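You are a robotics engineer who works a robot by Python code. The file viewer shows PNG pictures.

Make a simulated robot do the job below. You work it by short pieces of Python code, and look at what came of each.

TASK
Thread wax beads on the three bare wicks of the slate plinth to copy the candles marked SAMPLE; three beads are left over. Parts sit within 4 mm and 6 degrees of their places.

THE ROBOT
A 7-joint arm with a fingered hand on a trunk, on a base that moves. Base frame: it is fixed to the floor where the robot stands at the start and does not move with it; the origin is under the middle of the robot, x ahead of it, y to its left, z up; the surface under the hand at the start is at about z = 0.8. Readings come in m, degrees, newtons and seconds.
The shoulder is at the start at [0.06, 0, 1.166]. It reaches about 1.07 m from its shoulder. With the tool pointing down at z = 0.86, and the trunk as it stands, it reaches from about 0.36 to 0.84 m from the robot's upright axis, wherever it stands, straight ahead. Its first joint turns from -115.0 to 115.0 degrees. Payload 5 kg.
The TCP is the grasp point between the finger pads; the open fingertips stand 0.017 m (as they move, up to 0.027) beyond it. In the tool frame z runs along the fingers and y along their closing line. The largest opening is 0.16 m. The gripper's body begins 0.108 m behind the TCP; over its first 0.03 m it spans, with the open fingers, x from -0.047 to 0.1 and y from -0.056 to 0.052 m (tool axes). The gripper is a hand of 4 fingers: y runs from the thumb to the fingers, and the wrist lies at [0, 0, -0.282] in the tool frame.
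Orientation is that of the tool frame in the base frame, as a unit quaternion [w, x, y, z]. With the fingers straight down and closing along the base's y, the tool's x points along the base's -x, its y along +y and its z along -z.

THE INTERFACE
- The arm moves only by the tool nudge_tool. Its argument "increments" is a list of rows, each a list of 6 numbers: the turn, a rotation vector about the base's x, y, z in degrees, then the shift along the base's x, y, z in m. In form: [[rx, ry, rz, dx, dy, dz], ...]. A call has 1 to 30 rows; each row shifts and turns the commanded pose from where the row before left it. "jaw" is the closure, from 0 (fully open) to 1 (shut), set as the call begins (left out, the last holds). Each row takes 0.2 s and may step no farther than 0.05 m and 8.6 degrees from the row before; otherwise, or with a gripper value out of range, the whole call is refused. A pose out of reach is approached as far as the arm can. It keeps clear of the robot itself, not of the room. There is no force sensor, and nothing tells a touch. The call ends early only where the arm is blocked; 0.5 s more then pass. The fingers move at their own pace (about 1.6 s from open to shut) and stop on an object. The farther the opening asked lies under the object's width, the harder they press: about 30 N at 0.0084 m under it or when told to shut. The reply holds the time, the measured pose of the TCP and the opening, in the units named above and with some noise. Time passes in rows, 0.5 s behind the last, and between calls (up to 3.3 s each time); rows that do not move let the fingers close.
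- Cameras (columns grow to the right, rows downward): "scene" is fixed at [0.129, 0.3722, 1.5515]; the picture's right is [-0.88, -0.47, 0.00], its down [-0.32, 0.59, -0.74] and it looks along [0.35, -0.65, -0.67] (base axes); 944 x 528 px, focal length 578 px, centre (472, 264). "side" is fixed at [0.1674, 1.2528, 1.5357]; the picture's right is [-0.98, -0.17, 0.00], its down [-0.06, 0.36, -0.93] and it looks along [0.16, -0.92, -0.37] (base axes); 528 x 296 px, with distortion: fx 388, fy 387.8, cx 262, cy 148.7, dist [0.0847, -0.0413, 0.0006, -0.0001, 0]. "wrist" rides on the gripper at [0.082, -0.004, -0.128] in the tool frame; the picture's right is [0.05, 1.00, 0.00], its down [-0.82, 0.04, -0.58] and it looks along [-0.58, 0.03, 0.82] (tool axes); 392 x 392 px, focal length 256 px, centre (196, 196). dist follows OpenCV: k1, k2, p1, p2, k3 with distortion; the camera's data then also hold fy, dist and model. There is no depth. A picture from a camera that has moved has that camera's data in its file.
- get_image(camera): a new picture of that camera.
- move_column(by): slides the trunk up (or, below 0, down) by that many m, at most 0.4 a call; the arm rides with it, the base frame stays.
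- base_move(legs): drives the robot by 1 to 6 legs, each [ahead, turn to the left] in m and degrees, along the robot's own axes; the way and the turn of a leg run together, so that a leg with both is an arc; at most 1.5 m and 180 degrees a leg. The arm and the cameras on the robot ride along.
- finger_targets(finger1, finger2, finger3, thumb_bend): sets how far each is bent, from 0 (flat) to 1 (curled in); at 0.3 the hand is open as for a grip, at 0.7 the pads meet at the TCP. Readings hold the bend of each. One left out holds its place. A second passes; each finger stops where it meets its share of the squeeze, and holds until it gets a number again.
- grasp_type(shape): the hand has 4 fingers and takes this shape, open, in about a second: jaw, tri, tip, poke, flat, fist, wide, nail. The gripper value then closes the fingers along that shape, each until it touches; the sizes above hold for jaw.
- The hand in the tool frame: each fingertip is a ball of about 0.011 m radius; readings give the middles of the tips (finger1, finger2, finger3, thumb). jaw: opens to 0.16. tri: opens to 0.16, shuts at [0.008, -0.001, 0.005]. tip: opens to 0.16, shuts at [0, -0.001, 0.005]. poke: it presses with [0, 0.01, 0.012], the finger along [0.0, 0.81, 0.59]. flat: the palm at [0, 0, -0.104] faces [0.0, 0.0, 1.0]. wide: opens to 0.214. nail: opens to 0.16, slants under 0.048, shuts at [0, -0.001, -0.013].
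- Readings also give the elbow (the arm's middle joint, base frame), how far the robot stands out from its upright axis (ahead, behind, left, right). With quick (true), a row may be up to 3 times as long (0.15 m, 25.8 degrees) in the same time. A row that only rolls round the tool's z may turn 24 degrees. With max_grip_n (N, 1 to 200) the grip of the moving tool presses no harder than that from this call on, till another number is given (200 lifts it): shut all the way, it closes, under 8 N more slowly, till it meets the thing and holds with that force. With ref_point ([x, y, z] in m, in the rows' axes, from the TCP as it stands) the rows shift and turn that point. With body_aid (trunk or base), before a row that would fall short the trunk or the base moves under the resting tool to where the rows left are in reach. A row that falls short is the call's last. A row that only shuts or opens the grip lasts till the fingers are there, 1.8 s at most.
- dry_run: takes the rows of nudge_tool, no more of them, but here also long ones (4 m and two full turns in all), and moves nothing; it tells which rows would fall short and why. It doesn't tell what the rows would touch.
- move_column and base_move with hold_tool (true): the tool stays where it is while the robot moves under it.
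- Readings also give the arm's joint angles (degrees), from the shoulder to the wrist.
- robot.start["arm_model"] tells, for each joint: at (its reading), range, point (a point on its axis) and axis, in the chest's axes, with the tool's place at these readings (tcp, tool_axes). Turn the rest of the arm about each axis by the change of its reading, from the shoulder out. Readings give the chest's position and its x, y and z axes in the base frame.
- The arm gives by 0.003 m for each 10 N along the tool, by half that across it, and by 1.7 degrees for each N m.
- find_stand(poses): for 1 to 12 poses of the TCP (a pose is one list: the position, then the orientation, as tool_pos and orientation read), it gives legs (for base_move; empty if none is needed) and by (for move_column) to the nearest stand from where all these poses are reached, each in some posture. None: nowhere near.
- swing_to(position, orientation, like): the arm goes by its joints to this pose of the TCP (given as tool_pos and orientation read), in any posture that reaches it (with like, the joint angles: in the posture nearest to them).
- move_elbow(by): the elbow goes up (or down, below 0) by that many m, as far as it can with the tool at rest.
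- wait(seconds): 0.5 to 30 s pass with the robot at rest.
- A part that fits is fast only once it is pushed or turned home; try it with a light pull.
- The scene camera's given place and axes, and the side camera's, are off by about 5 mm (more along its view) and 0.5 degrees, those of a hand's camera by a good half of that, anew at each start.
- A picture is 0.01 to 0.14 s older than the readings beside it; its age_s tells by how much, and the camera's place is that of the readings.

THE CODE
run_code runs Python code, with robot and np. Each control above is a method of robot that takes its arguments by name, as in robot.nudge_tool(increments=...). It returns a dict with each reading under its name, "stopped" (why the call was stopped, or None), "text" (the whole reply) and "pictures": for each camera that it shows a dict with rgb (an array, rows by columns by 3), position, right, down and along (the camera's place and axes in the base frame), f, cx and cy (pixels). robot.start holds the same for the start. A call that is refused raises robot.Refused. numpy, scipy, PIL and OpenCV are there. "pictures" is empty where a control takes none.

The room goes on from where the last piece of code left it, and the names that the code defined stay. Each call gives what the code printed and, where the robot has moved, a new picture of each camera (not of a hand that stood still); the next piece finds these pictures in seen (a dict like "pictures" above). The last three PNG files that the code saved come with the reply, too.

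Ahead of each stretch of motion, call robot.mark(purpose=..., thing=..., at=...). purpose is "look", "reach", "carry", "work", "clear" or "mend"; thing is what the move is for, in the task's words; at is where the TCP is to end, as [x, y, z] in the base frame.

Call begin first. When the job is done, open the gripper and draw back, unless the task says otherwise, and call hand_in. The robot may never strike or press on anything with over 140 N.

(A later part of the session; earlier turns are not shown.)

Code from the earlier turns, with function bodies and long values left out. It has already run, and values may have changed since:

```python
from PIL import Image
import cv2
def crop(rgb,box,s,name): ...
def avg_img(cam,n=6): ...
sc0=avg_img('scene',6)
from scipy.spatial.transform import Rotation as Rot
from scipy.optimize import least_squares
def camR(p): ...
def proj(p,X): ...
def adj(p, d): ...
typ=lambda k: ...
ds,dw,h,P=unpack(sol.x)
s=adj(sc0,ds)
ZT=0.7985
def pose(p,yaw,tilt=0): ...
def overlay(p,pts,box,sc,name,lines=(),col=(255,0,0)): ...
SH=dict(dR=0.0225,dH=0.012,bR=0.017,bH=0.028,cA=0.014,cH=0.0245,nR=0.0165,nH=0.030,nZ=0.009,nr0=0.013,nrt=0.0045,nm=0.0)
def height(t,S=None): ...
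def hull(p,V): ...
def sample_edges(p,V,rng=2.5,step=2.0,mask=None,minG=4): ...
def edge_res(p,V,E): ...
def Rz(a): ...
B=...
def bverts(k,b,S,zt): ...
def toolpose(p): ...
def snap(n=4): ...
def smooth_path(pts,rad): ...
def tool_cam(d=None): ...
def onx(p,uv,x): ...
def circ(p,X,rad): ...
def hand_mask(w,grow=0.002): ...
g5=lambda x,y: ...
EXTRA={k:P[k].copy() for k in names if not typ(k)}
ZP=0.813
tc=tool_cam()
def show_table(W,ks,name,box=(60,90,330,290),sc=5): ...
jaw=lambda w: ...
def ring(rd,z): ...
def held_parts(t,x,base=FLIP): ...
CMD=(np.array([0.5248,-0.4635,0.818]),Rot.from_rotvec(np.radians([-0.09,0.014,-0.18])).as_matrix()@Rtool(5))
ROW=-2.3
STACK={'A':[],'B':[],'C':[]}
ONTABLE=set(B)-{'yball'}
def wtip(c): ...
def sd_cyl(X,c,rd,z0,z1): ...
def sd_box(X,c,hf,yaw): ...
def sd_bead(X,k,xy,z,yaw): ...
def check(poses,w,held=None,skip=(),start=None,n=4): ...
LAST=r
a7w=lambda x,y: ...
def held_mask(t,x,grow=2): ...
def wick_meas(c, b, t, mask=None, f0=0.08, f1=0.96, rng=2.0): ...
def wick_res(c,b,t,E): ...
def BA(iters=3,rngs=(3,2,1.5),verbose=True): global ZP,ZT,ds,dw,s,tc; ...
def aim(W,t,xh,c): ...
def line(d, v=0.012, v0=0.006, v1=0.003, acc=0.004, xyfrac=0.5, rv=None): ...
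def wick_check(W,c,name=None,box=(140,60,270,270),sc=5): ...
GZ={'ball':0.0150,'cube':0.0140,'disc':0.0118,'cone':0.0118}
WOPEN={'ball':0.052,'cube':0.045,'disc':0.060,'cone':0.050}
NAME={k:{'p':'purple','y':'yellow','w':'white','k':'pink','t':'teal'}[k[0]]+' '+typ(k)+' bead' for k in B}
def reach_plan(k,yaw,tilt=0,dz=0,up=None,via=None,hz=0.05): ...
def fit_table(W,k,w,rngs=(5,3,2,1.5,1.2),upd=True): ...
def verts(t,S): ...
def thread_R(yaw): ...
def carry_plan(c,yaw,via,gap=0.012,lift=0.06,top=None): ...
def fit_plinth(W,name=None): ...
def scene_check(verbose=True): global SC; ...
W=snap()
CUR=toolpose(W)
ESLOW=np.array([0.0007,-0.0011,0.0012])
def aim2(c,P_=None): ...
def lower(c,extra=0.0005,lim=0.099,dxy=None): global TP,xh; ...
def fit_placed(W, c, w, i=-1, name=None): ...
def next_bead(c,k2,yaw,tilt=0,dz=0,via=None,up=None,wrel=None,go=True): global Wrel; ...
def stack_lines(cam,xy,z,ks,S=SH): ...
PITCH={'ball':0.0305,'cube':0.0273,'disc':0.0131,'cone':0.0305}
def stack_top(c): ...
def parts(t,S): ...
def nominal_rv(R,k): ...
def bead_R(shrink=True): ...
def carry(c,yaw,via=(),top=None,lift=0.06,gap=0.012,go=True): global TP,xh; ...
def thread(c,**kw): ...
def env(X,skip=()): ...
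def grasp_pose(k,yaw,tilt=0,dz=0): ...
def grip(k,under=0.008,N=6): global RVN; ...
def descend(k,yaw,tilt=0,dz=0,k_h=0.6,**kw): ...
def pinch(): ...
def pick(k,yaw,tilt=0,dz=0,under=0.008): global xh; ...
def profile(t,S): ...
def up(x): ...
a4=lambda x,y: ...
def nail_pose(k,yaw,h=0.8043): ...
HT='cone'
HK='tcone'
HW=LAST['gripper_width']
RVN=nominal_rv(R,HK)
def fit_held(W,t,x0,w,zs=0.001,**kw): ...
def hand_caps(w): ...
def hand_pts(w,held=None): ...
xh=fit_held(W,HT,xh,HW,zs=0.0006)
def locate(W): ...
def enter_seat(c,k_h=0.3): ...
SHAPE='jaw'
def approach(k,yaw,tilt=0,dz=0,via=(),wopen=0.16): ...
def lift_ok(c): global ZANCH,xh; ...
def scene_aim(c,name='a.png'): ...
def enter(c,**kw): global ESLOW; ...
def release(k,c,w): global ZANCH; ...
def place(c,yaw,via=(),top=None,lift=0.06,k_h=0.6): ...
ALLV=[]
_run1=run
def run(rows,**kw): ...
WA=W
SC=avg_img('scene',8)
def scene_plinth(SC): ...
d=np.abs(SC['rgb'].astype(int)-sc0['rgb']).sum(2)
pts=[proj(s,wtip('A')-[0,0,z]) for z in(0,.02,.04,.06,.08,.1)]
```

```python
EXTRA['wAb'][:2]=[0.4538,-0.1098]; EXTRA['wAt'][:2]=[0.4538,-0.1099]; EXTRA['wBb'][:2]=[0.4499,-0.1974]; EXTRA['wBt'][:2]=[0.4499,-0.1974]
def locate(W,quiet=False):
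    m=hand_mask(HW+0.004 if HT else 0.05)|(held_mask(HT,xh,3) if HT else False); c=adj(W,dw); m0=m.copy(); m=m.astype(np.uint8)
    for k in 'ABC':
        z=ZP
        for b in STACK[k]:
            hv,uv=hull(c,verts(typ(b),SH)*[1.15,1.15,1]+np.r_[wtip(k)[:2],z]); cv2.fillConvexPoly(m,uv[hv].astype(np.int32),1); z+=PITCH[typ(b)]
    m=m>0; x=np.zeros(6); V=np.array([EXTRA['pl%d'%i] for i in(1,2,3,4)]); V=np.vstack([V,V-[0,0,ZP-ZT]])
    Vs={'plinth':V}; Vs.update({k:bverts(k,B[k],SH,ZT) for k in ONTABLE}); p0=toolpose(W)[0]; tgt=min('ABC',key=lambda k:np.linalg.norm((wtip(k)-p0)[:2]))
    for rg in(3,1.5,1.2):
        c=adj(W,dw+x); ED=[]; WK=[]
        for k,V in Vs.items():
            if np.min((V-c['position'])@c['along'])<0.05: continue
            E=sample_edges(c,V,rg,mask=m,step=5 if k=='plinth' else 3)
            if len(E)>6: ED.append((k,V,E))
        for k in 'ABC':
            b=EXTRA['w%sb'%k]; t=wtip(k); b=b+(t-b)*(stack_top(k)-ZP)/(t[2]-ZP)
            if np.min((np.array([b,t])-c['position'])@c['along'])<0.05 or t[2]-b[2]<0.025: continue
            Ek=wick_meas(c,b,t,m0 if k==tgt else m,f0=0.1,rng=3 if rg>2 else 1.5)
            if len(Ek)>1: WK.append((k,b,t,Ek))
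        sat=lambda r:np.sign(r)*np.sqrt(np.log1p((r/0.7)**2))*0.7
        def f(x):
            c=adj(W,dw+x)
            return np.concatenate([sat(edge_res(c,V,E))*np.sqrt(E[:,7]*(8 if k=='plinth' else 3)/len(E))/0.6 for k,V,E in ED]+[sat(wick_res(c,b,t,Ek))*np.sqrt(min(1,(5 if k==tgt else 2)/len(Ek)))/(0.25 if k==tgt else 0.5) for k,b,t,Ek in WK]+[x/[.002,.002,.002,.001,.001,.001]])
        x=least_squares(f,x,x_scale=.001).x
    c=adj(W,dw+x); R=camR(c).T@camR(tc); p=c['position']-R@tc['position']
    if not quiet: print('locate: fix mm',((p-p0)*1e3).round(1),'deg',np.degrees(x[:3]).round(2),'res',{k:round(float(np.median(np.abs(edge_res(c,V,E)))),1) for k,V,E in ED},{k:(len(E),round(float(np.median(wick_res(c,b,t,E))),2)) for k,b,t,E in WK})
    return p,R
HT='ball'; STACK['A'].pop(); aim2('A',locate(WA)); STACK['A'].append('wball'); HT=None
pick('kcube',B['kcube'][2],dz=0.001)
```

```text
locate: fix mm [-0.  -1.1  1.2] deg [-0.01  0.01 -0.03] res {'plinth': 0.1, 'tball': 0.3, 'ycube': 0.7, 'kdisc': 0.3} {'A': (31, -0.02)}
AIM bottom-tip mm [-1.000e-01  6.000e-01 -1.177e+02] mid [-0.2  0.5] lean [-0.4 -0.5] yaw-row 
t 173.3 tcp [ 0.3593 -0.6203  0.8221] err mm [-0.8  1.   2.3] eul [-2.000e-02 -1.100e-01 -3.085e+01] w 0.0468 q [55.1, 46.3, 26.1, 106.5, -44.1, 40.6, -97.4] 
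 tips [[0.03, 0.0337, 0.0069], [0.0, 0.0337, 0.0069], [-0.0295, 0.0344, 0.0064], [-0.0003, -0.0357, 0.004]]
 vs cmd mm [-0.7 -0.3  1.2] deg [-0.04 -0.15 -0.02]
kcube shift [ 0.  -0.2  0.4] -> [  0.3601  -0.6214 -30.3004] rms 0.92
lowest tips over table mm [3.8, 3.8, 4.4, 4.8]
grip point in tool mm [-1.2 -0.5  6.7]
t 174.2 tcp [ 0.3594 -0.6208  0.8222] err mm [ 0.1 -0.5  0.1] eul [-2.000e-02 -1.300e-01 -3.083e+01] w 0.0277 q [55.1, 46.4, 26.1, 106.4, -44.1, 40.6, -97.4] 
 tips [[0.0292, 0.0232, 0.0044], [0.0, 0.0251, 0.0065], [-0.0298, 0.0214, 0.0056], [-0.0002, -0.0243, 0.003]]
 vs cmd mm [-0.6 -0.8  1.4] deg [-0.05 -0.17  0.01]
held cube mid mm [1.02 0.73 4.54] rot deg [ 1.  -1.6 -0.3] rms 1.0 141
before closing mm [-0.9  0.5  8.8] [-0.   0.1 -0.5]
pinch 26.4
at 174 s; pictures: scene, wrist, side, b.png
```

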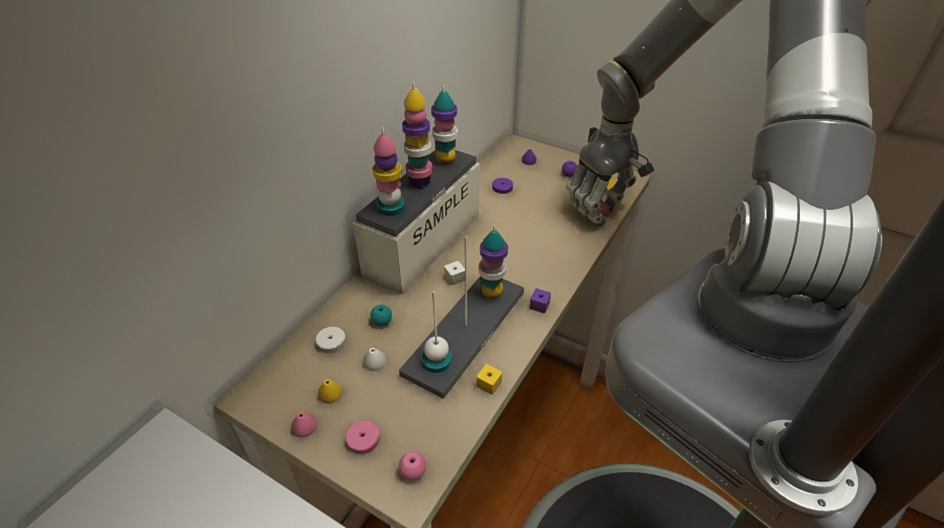

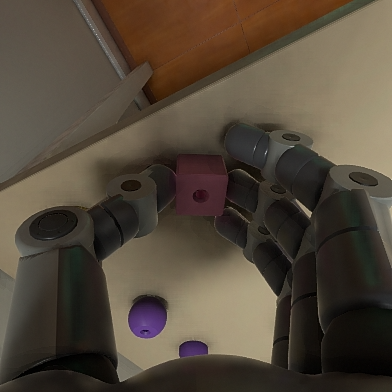

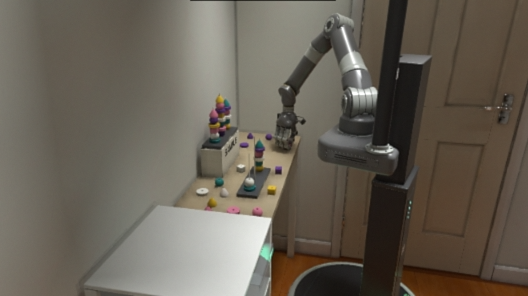

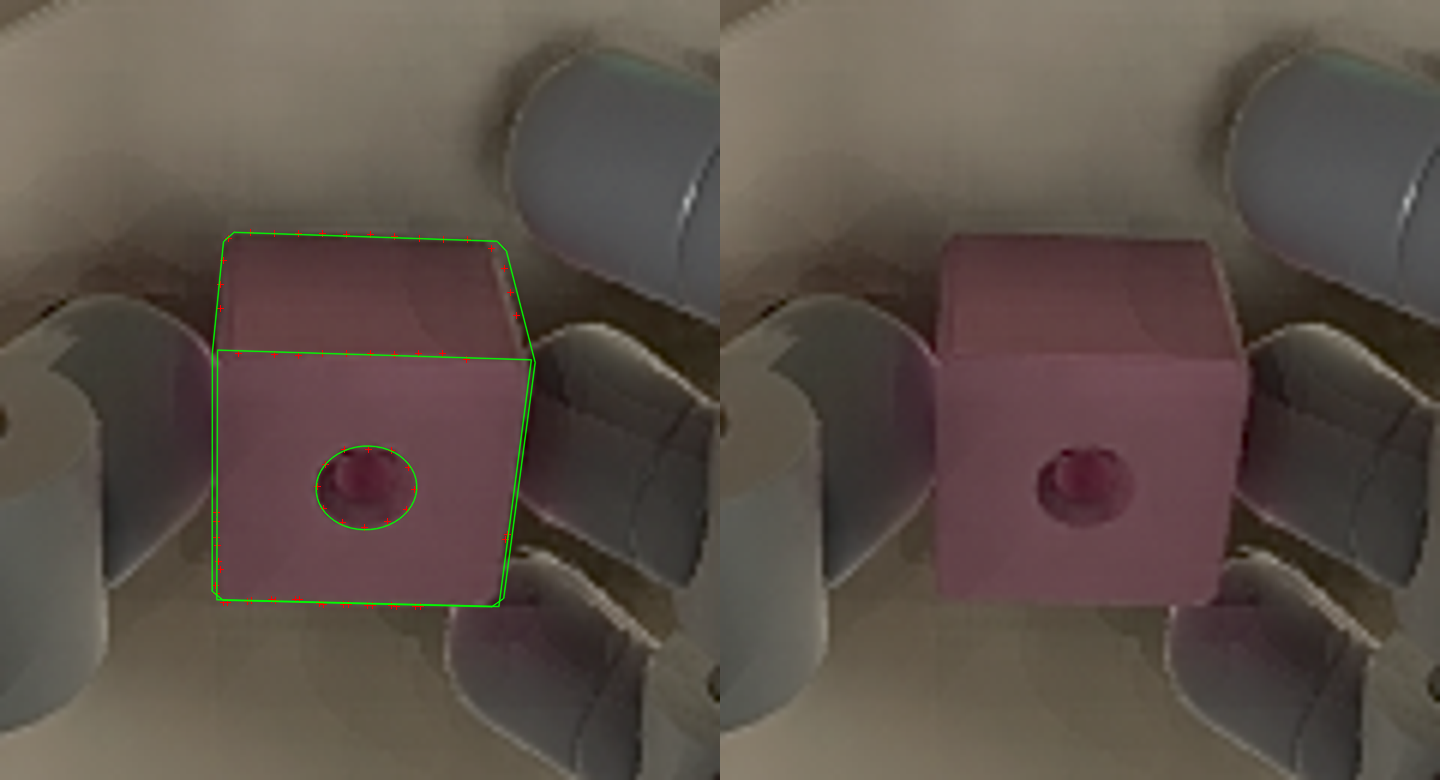

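```python
def _fh0(W,t,x0,w,zs=0.001,name='b.png',rngs=(6,4,2.5,1.5,1.2,1.2),ts=3):
    c=dict(tc); c['rgb']=W['rgb']; m=hand_mask(w,0.0008); x=np.r_[np.array(x0,float),0]; x00=x.copy()
    sat=lambda r:np.sign(r)*np.sqrt(np.log1p((r/0.6)**2))*0.6
    for it,rg in enumerate(rngs):
        VV,_=held_parts(t,x); ED=[]
        for pn,V in VV.items():
            if pn!='sil' and it<2: continue
            E=sample_edges(c,V,rg if pn=='sil' else min(rg,2),mask=m,step=2,minG=3 if pn=='sil' else 1.5)
            if len(E)>5: ED.append((pn,E))
        def res(x):
            VV,_=held_parts(t,x)
            return np.concatenate([(sat if it>1 else (lambda r:sat(r/3)*3))(edge_res(c,VV[pn],E)+(x[6] if pn!='hole' else 0))*np.sqrt(E[:,7])/0.9 for pn,E in ED]+[(x-x00)/[.003,.003,zs,np.radians(ts if it>1 else .3),np.radians(ts if it>1 else .3),np.radians(5 if t=='cube' else 0.01),0.4]])
        sol=least_squares(res,x,x_scale=[.001]*3+[.03]*3+[.5]); x=sol.x
    VV,R=held_parts(t,x); L=[]
    for V in VV.values(): hv,uv=hull(c,V); L.append(uv[hv])
    c['rgb']=(255*(W['rgb']/255.)**0.65).astype(np.uint8)
    overlay(c,[],(140,115,260,245),5,name,L)
    print('held',t,'mid mm',(x[:3]*1e3).round(2),'rot deg',np.degrees(x[3:6]).round(1),'edge bias',x[6].round(2),'rms',np.sqrt(np.mean(sol.fun**2)).round(2))
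    return x[:6]
ZANCH=0.0083; xh[3:6]=RVN; xh=fit_held(W,HT,xh,HW,zs=0.0006)
R=thread_R(0); g=np.r_[wtip('A')[:2],0.881]; check([(g,R)],0.038,start=(g+[0,0,.05],R),skip=['wickA'])
carry('A',ROW,via=[[0.40,-0.50,1.03],[0.435,-0.30,1.065]],top=1.068)
```

```text
held cube mid mm [-1.25  0.77  8.02] rot deg [ 1.5 -1.  -0.1] edge bias 0.63 rms 0.35
clear mm: [('wickB', 5, 1), ('A:wball', 14, 1), ('A:tdisc', 36, 1), ('plinth', 48, 1)] of 1 rows
clear mm: [('wickA', 8, 23), ('wickB', 30, 17), ('ydisc', 47, 1), ('wickC', 68, 15)] of 23 rows
t 179.2 tcp [ 0.4518 -0.1117  1.0045] err mm [ 0.3 -1.2 -0.4] eul [ 0.43  0.43 -2.67] w 0.0273 q [22.5, 18.2, 59.7, 125.3, -35.2, 55.3, -71.7] 
 tips [[0.0296, 0.0212, 0.0049], [-0.0006, 0.0248, 0.0063], [-0.0303, 0.0211, 0.0058], [-0.0002, -0.0243, 0.003]]
 vs cmd mm [-0.3 -2.   0.9] deg [-0.05  0.16 -0.22]
held cube mid mm [-2.    0.96  8.14] rot deg [ 2.2 -2.  -0.1] edge bias 0.31 rms 0.3
locate: fix mm [-0.1  0.8  0.5] deg [ 0.02  0.06 -0.03] res {'plinth': 0.7, 'pcube': 0.6, 'ycube': 0.2, 'kball2': 0.3, 'wcube': 0.8, 'kdisc': 0.4} {'A': (10, -0.01), 'B': (34, -0.08)}
AIM bottom-tip mm [ 0.2 -0.4 12.3] mid [-0.1 -0.1] lean [-1.1  1.4] yaw-row -0.1
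moved in hand mm [-0.8  0.2  0.1] deg [ 0.8 -1.   0. ]
at 179 s; pictures: scene, wrist, side, b.png
```

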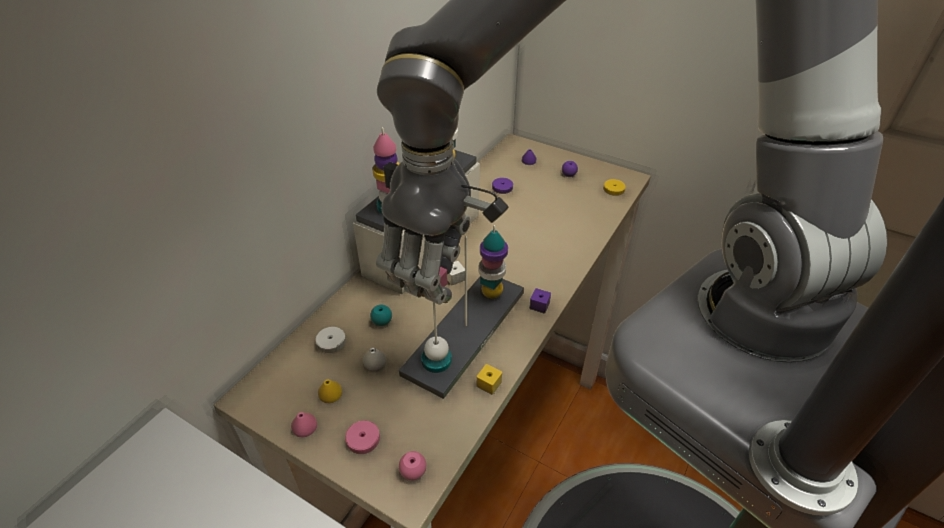

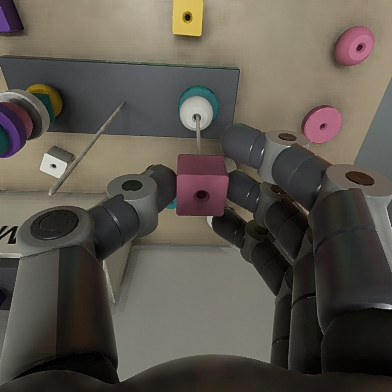

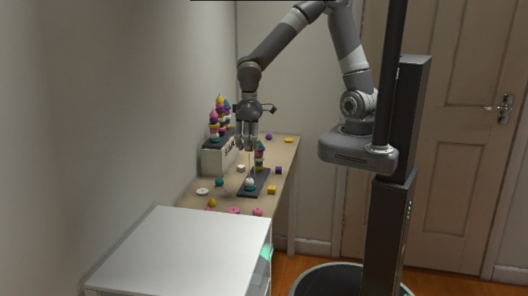

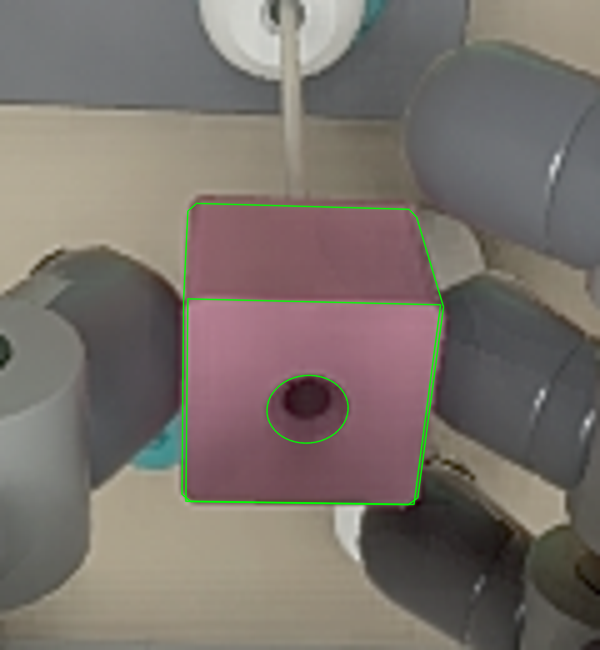

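```python
xh[4]=0.5*(xh[4]+RVN[1]); xh[0]+=0.0003
thread('A',k_h=0.5,fixrot=False)
```

```text
AIM bottom-tip mm [-0.4 -0.3 12.3] mid [-0.4 -0.1] lean [-0.   0.8] yaw-row -0.2
corr mm [0.  0.2] rot [0. 0. 0.]
t 181.5 tcp [ 0.4514 -0.1104  0.9578] err mm [-0.4  1.1 -0.2] eul [ 0.67  0.5  -2.55] w 0.0269 q [16.6, 23.7, 53.8, 127.3, -40.7, 48.9, -63.8] 
 tips [[0.0296, 0.0212, 0.0049], [-0.0006, 0.0248, 0.0063], [-0.0303, 0.0211, 0.0058], [0.0004, -0.025, 0.004]]
 vs cmd mm [-0.7 -0.9  0.8] deg [ 0.18  0.23 -0.1 ]
held cube mid mm [-1.76  0.36  8.13] rot deg [ 0.6 -1.5  0.4] edge bias 0.42 rms 0.29
locate: fix mm [-0.  -1.1  0.6] deg [-0.02  0.01  0.01] res {'plinth': 0.5, 'tball': 0.3, 'ycube': 0.3, 'kball2': 0.6, 'wcube': 0.4, 'kdisc': 0.3, 'wdisc2': 0.3} {'A': (5, 0.01), 'B': (42, 0.02)}
AIM bottom-tip mm [ -0.7  -1.2 -34.2] mid [-0.7 -1.3] lean [ 0.1 -0.5] yaw-row -0.7
moved in hand mm [-0.1 -0.6 -0. ] deg [-1.6 -0.6  0.6]
AIM bottom-tip mm [ -0.7  -1.2 -34.2] mid [-0.7 -1.3] lean [ 0.1 -0.5] yaw-row -0.7
down mm -76.9 left to slide 0.0
t 183.4 tcp [ 0.4526 -0.1079  0.8814] err mm [0.6 2.1 0.4] eul [ 0.68  0.58 -2.61] w 0.0252 q [6.8, 32.5, 42.8, 128.3, -50.0, 38.9, -51.1] 
 tips [[0.0299, 0.02, 0.0044], [-0.0004, 0.0252, 0.0072], [-0.0312, 0.0204, 0.0046], [0.0002, -0.0241, 0.0042]]
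 vs cmd mm [-0.   1.2  1.2] deg [ 0.2   0.31 -0.17]
held cube mid mm [-1.21  0.77  8.09] rot deg [ 1.9 -0.6  0.4] edge bias 0.49 rms 0.36
locate: fix mm [0.7 0.9 0.8] deg [-0.08 -0.03 -0.09] res {'plinth': 0.3, 'tball': 0.5, 'ycube': 0.2, 'wcube': 0.6, 'kdisc': 0.6, 'wdisc2': 0.6} {'A': (27, -0.09)}
AIM bottom-tip mm [   0.6    3.7 -110.4] mid [0.7 3.7] lean [0.3 0.1] yaw-row -0.7
gap to stack mm 1.5 moved in hand mm [ 0.5  0.4 -0. ] deg [ 1.2  0.9 -0. ]
at 183 s; pictures: scene, wrist, side, a.png, b.png
```

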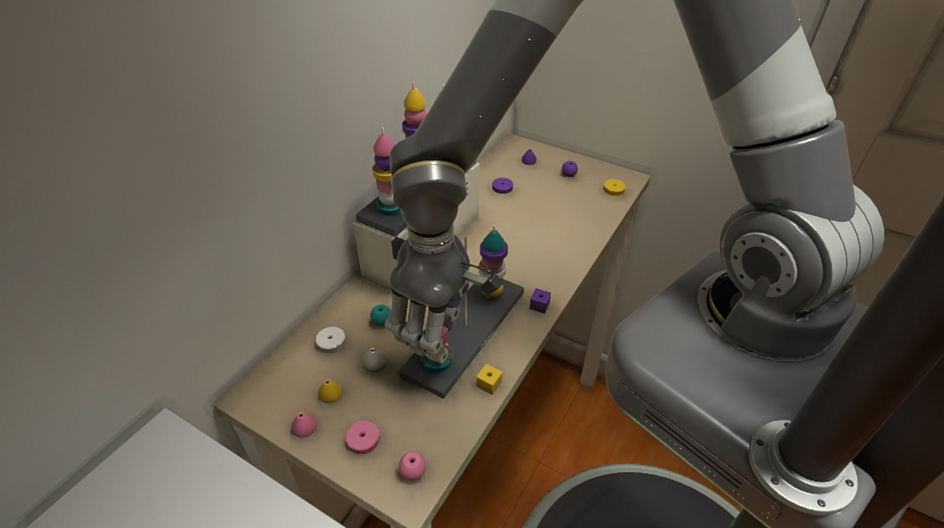

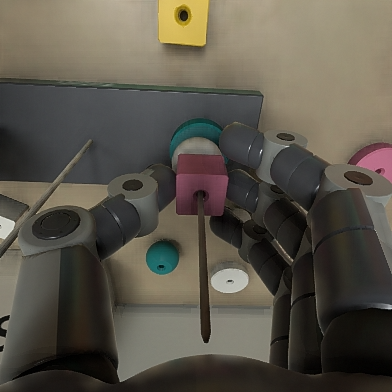

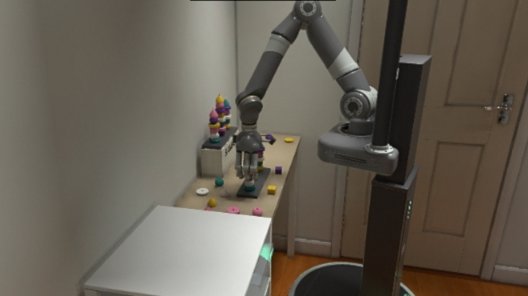

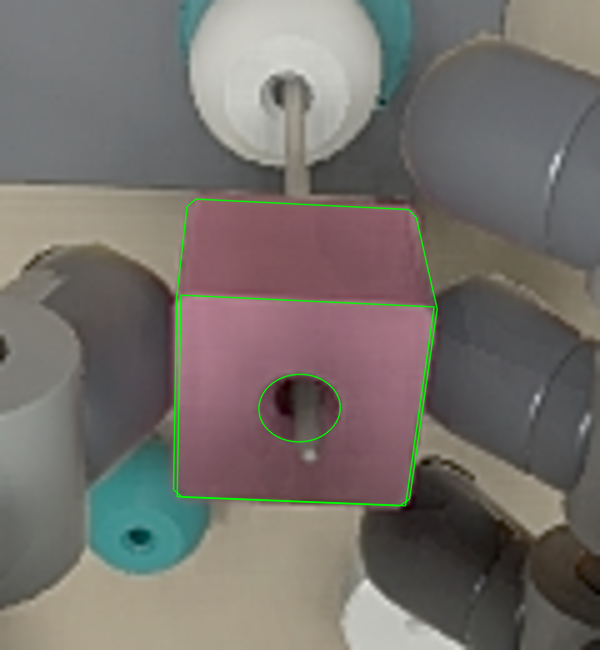

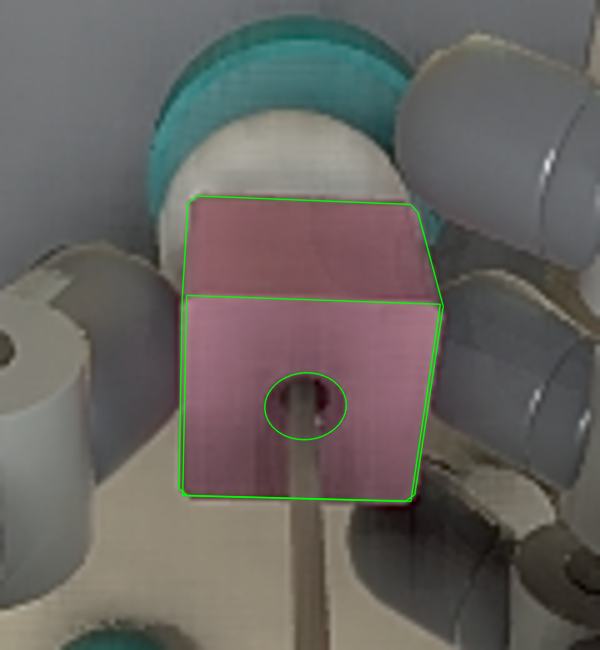

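```python
SC2=avg_img('scene',8); SD2=avg_img('side',8)
pts=[proj(s,wtip('B')-[0,0,z]) for z in(0,.02,.04,.06,.08,.1,.14,.19)]
Image.fromarray(np.hstack([overlay(v,pts,(430,225,490,335),9,None) for v in(SC,SC2)]+[overlay(v,[],(395,335,450,400),15,None)[:990,:400] if False else np.zeros((990,1,3),np.uint8) for v in(SC,)])).save('a.png')
Wn=snap(8); wv=adj(Wn,dw); V=np.array([EXTRA['pl%d'%i] for i in(1,2,3,4)])
pts=[proj(wv,wtip(k)-[0,0,z]) for k in'AB' for z in np.arange(0,.2,.02) if wtip(k)[2]-z>stack_top(k)]
Wz=dict(Wn); Wz['rgb']=(255*(Wn['rgb']/255.)**0.7).astype(np.uint8)
L=[proj(wv,V)]
for k in('tball','ycube','wdisc2','kdisc'): hv,uv=hull(wv,bverts(k,B[k],SH,ZT)); L.append(uv[hv])
overlay(Wz,pts,(0,0,392,392),4,'b.png',L)
a_=SC['rgb'][365:400,400:450].mean(2).astype(np.float32); b_=SC2['rgb'][365:400,400:450].mean(2).astype(np.float32)
crop(np.hstack([SC['rgb'][355:400,395:460],SC2['rgb'][355:400,395:460]]),(0,0,130,45),12,'c.png')
print(LAST['robot x, y, heading'],LAST['chest position'],LAST['tool_pos'],CUR[0])
```

```text
[-0.0051, -0.1738, -20.1] [-0.0073, -0.1724, 1.1658] [0.4518, -0.1099, 0.8824] [ 0.45256517 -0.10786067  0.88143105]
at 183 s; pictures: a.png, b.png, c.png
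```

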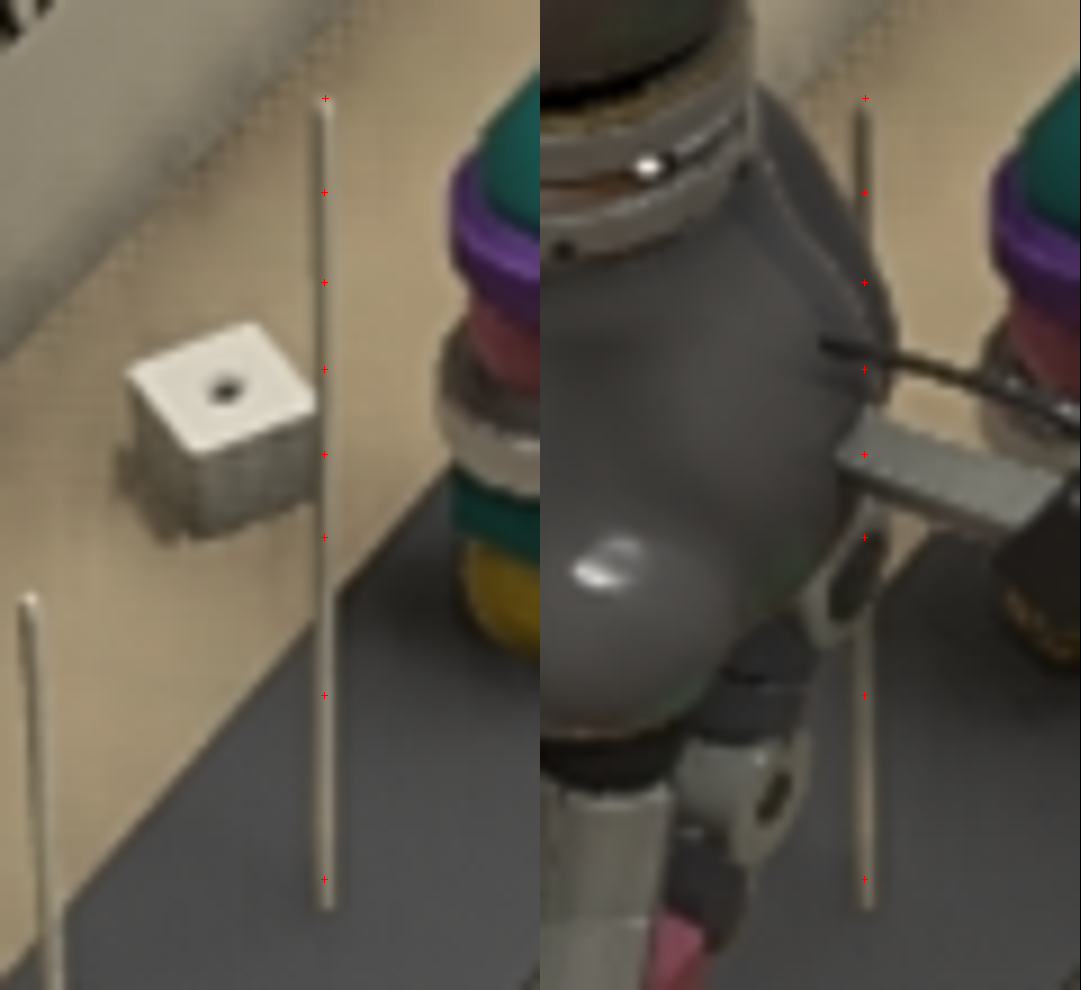

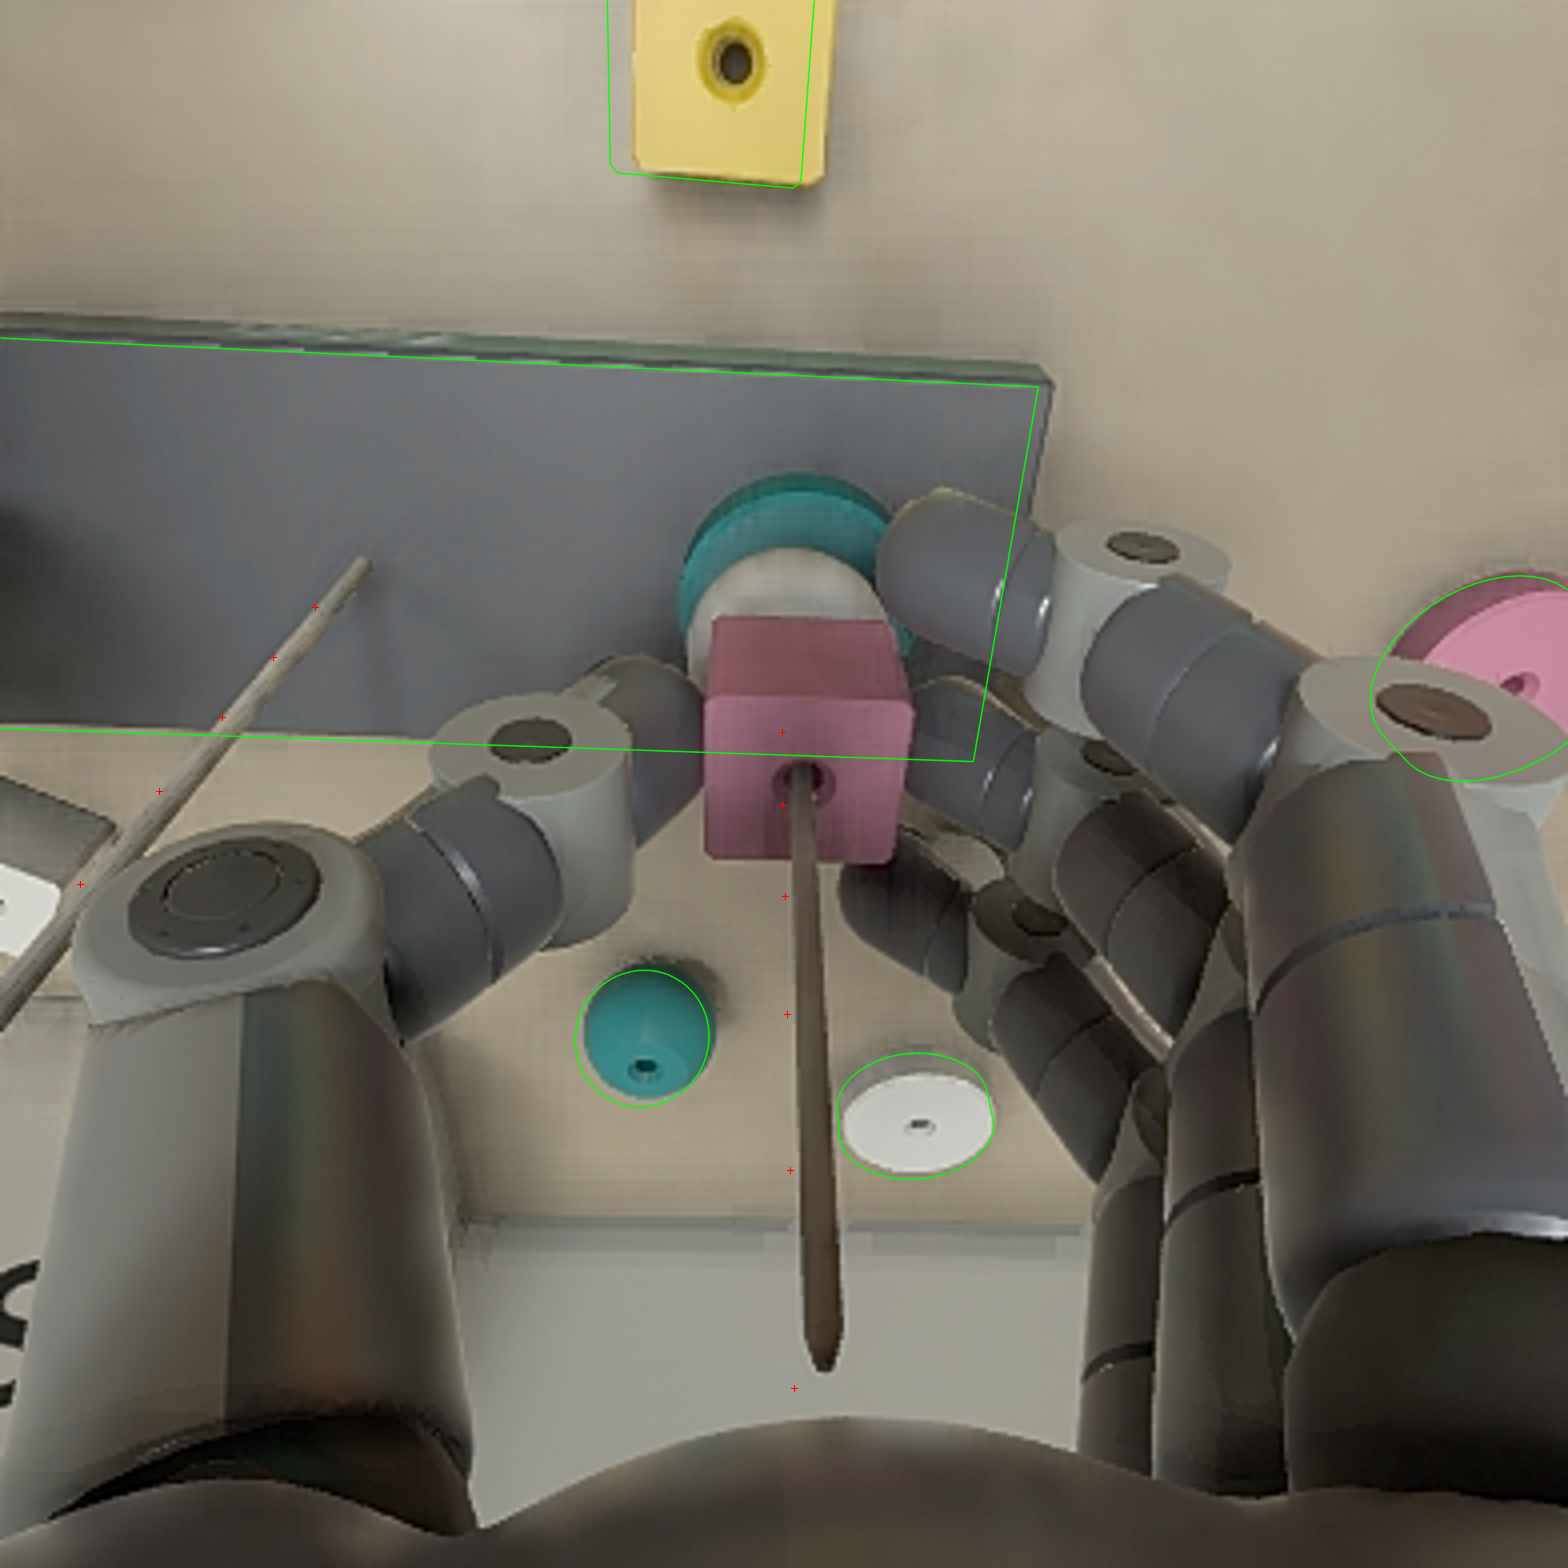

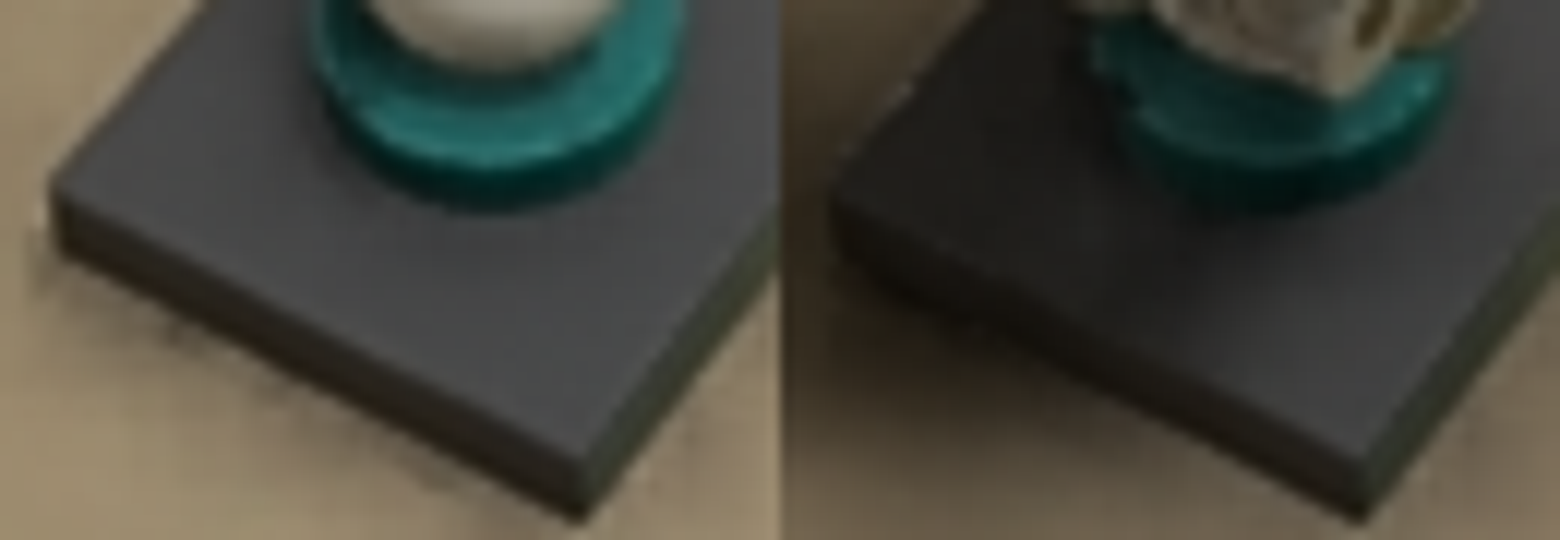

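```python
ESL={'A':np.array([0.0001,-0.0018,0.0018]),'B':np.array([0.0001,-0.0014,0.0018]),'C':np.array([0.0001,-0.0009,0.0018])}
def locate(W,quiet=False,cmd=None):
    m=hand_mask(HW+0.004 if HT else 0.05)|(held_mask(HT,xh,3) if HT else False); c=adj(W,dw); m0=m.copy(); m=m.astype(np.uint8)
    for k in 'ABC':
        z=ZP
        for b in STACK[k]:
            hv,uv=hull(c,verts(typ(b),SH)*[1.2,1.2,1]+np.r_[wtip(k)[:2],z]); cv2.fillConvexPoly(m,uv[hv].astype(np.int32),1); z+=PITCH[typ(b)]
    m=m>0; V=np.array([EXTRA['pl%d'%i] for i in(1,2,3,4)]); V=np.vstack([V,V-[0,0,ZP-ZT]])
    Vs={'plinth':V}; Vs.update({k:bverts(k,B[k],SH,ZT) for k in ONTABLE}); p0=toolpose(W)[0]; tgt=min('ABC',key=lambda k:np.linalg.norm((wtip(k)-p0)[:2]))
    cmd=CMD[0] if cmd is None else cmd
    x0=np.r_[0,0,0,0.6*camR(W)@(cmd+ESL[tgt]-p0)]; x=x0.copy()
    for it,rg in enumerate((4,2.5,1.5,1.2)):
        c=adj(W,dw+x); ED=[]; WK=[]
        for k,V in Vs.items():
            if np.min((V-c['position'])@c['along'])<0.05: continue
            E=sample_edges(c,V,rg,mask=m,step=5 if k=='plinth' else 3)
            if len(E)>6: ED.append((k,V,E))
        for k in 'ABC':
            b=EXTRA['w%sb'%k]; t=wtip(k); b=b+(t-b)*(stack_top(k)-ZP)/(t[2]-ZP)
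            if np.min((np.array([b,t])-c['position'])@c['along'])<0.05 or t[2]-b[2]<0.025 or it==0: continue
            Ek=wick_meas(c,b,t,m0 if k==tgt else m,f0=0.1,rng=max(rg,1.5))
            if len(Ek)>1: WK.append((k,b,t,Ek))
        kk=max(0.7,rg/2); sat=lambda r:np.sign(r)*np.sqrt(np.log1p((r/kk)**2))*kk
        def f(x):
            c=adj(W,dw+x)
            return np.concatenate([sat(edge_res(c,V,E))*np.sqrt(E[:,7]*(8 if k=='plinth' else 3)/len(E))/0.6 for k,V,E in ED]+[sat(wick_res(c,b,t,Ek))*np.sqrt(min(1,(5 if k==tgt else 2)/len(Ek)))/(0.25 if k==tgt else 0.5) for k,b,t,Ek in WK]+[(x-x0)/[.002,.002,.002,.0012,.0012,.0012]])
        x=least_squares(f,x,x_scale=.001).x
    c=adj(W,dw+x); R=camR(c).T@camR(tc); p=c['position']-R@tc['position']
    if not quiet: print('locate: fix mm',((p-p0)*1e3).round(1),'true-cmd',((p-cmd)*1e3).round(1),'res',{k:round(float(np.median(np.abs(edge_res(c,V,E)))),1) for k,V,E in ED},{k:(len(E),round(float(np.median(wick_res(c,b,t,E))),2)) for k,b,t,E in WK})
    return p,R
TP=locate(W); aim2('A')
def enter(c,k_h=0.3,fixrot=True,through=0.008):
    global xh,TP
    bot,mid,ax,Rb=aim2(c); p,R=TP; rv=np.zeros(3)
    if fixrot:
        rv=np.cross(ax,[0,0,1])
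        if np.degrees(np.linalg.norm(rv))<2: rv*=0
        if HT=='cube': e=np.radians(ROW)-np.arctan2(Rb[1,0],Rb[0,0]); rv[2]=e if abs(e)>np.radians(1.2) else 0
    dR=Rot.from_rotvec(rv).as_matrix(); q=p+dR@((bot+mid)/2-p)
    d=(wtip(c)-q)[:2]-k_h*(ESL[c]-(p-CMD[0]))[:2]; gap=bot[2]-wtip(c)[2]; H=height(HT); n1=2 if gap<0.012 else 3
    st=[(gap-0.002)/n1]*n1; rem=0.002+H+through; seq=[0.003,0.004,0.006]; rest=rem-sum(seq); n=int(np.ceil(rest/0.0075)); seq+=[rest/n]*n
    rows=np.zeros((n1+len(seq),6)); rows[:,5]=-np.array(st+seq); rows[:n1,3:5]=d/n1; rows[:n1,:3]=np.degrees(rv)/n1
    print('corr mm',(d*1e3).round(1),'rot',np.degrees(rv).round(1))
    x0=xh.copy(); run(rows,quiet=True); xh=fit_held(W,HT,xh,HW,zs=0.0007); TP=locate(W); aim2(c)
    print('moved in hand px',(proj(tc,xh[:3])-proj(tc,x0[:3])).round(1),'deg',np.degrees((xh-x0)[3:]).round(1))
def lower(c,extra=0.0003,lim=0.099):
    global xh,TP
    bot,mid,ax,Rb=aim2(c); p=TP[0]
    d1=stack_top(c)+extra-bot[2]; d2=wtip(c)[2]-lim-p[2]; dz=max(d1,d2); d=np.clip((wtip(c)-mid)[:2]*0.6,-0.001,0.001)
    print('down mm',round(dz*1e3,1),'left to slide',round((dz-d1)*1e3,1))
    rows=line([*d,dz],v=0.015,v0=0.007,v1=0.003,acc=0.004,xyfrac=0.3)
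    x0=xh.copy(); run(rows,settle=0,quiet=True); xh=fit_held(W,HT,xh,HW,zs=0.0007); TP=locate(W); bot,mid,ax,Rb=aim2(c)
    print('gap to stack mm',round((bot[2]-stack_top(c))*1e3,1),'moved in hand px',(proj(tc,xh[:3])-proj(tc,x0[:3])).round(1),'deg',np.degrees((xh-x0)[3:]).round(1))
def thread(c,**kw):
    x0=xh.copy(); enter(c,**kw); Image.open('b.png').save('a.png'); d=xh-x0
    if abs((proj(tc,xh[:3])-proj(tc,x0[:3]))[1])>1.8 or np.degrees(np.abs(d[3:5]).max())>4: print('SHIFTED, pausing'); return False
    lower(c); return True
def descend(k,yaw,tilt=0,dz=0,**kw):
    g,R=grasp_pose(k,yaw,tilt,dz); d=g-CUR[0]; d[:2]-=0.2*(ESLOW-(CUR[0]-CMD[0]))[:2]
    d[2]=g[2]-(0.0020 if typ(k)=='disc' else 0.0013)-CMD[0][2]
    rv=np.degrees(Rot.from_matrix(R@CUR[1].T).as_rotvec()); rv[:2]=np.degrees(Rot.from_matrix(R@CMD[1].T).as_rotvec())[:2]
    r=run(line(d,v=0.016,v0=0.009,v1=0.003,acc=0.005,xyfrac=0.55,rv=rv),settle=0,**kw); fit_table(W,k,WOPEN[typ(k)],rngs=(4,2.5,1.5,1.2))
def pick(k,yaw,tilt=0,dz=0,under=0.008,**kw):
    global xh,ZANCH
    descend(k,yaw,tilt,dz,**kw)
    p,R=CUR; q=R.T@(np.r_[B[k][:2],ZT+GZ[typ(k)]+dz]-p); print('grip point in tool mm',(q*1e3).round(1))
    if abs(q[0])>0.0035 or abs(q[1])>0.0045 or abs(q[2]-0.0058)>0.003: show_table(W,[k],'b.png',box=(90,100,310,270),sc=4); print('OFF, not closing'); return False
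    zt=0.5*(p[2]+CMD[0][2]+0.0013); ZANCH=(zt-ZT-height(typ(k))/2)*np.cos(np.radians(tilt))
    grip(k,under); print('pinch',round(pinch()*1e3,1)); return True
def next_bead(c,k2,yaw,tilt=0,dz=0,via=None,up=None,wrel=None,wgo=None):
    global Wrel
    k=HK; w2=WOPEN[typ(k2)]; wgo=wgo or w2
    STACK[c].append(k); g,Rg,rows,poses=reach_plan(k2,yaw,tilt,dz,via=via,up=up)
    m=check(poses,max(wgo,wrel),skip=[c+':'+k]); m2=check([(g,Rg)],w2,start=poses[-1],skip=[k2]); STACK[c].pop()
    if min(m,m2)<0.003: print('NOT MOVING'); return False
    release(k,c,wrel); Wrel=W; fit_placed(W,c,wrel,name='a.png')
    robot.mark(purpose='reach',thing=NAME[k2],at=[float(v) for v in g])
    run(rows,**({'jaw':jaw(wgo)} if abs(wgo-wrel)>0.003 else {})); fit_table(W,k2,max(wgo,wrel)); return True
if next_bead('A','ydisc',-30,up=1.075,via=[[0.42,-0.33,1.07],[0.37,-0.68,0.98]],wrel=0.037,wgo=0.037): pick('ydisc',-30,under=0.007,jaw=jaw(0.060))
```

```text
locate: fix mm [ 0.5 -2.6  2. ] true-cmd [ 0.5 -1.5  3.2] res {'plinth': 0.2, 'tball': 0.3, 'ycube': 0.5, 'wcube': 0.3, 'kdisc': 0.2, 'wdisc2': 0.5} {'A': (27, 0.0)}
AIM bottom-tip mm [   0.4    0.2 -109.2] mid [0.5 0.2] lean [0.3 0.1] yaw-row -0.7
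clear mm: [('wickB', 6, 1), ('A:wball', 15, 1), ('wickA', 15, 1), ('ydisc', 37, 25)] of 25 rows
clear mm: [('endwall', 30, 1), ('pball', 40, 1), ('pcone', 139, 1), ('pdisc2', 153, 1)] of 1 rows
 vs cmd mm [0.1 1.  1.6] deg [ 0.19  0.27 -0.2 ]
placed kcube off mm,deg [-2.1  2.8  3.2 -0.6] rms 1.04
t 190.0 tcp [ 0.3604 -0.7253  0.866 ] err mm [-2.1 -1.6 -2.4] eul [  0.1   -0.06 -30.03] w 0.0364 q [58.8, 50.6, 27.6, 88.0, -43.5, 56.8, -115.7] 
 tips [[0.0303, 0.0287, 0.007], [0.0, 0.0289, 0.0067], [-0.0294, 0.029, 0.006], [-0.0011, -0.0309, 0.003]]
 vs cmd mm [-2.  -0.6 -0.8] deg [ 0.06 -0.1  -0.03]
ydisc shift [-1.7 -2.3 -0. ] -> [ 0.3609 -0.728  -0.    ] rms 0.49
t 191.3 tcp [ 0.3622 -0.7286  0.8167] err mm [ 1.5 -0.7  1.7] eul [  0.11   0.08 -30.15] w 0.0595 q [57.4, 55.7, 25.8, 86.4, -44.2, 52.5, -113.4] 
 tips [[0.0293, 0.0404, 0.0059], [-0.0001, 0.04, 0.0056], [-0.0306, 0.0401, 0.0062], [0.0002, -0.043, 0.0034]]
 vs cmd mm [-0.5 -1.3  0.9] deg [ 0.14  0.01 -0.19]
ydisc shift [-0.2  0.5 -0. ] -> [ 3.607e-01 -7.275e-01 -1.000e-04] rms 0.92
grip point in tool mm [1.8 0.2 4.7]
t 192.4 tcp [ 0.361  -0.7293  0.8165] err mm [-1.2 -0.7 -0.2] eul [  0.15  -0.09 -30.11] w 0.0443 q [57.5, 55.7, 25.8, 86.4, -44.2, 52.4, -113.5] 
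 tips [[0.0305, 0.0317, 0.0062], [-0.0002, 0.0341, 0.0065], [-0.0301, 0.0296, 0.0059], [0.0005, -0.034, 0.0037]]
 vs cmd mm [-1.7 -2.   0.7] deg [ 0.09 -0.15 -0.15]
held disc mid mm [ 1.45  0.23 10.1 ] rot deg [ 0.5  0.  -0. ] edge bias -0.26 rms 0.25
before closing mm [1.1 0.5 9.6] [ 0.2  0.1 -0. ]
pinch 45.1
at 192 s; pictures: scene, wrist, side, a.png, b.png
```

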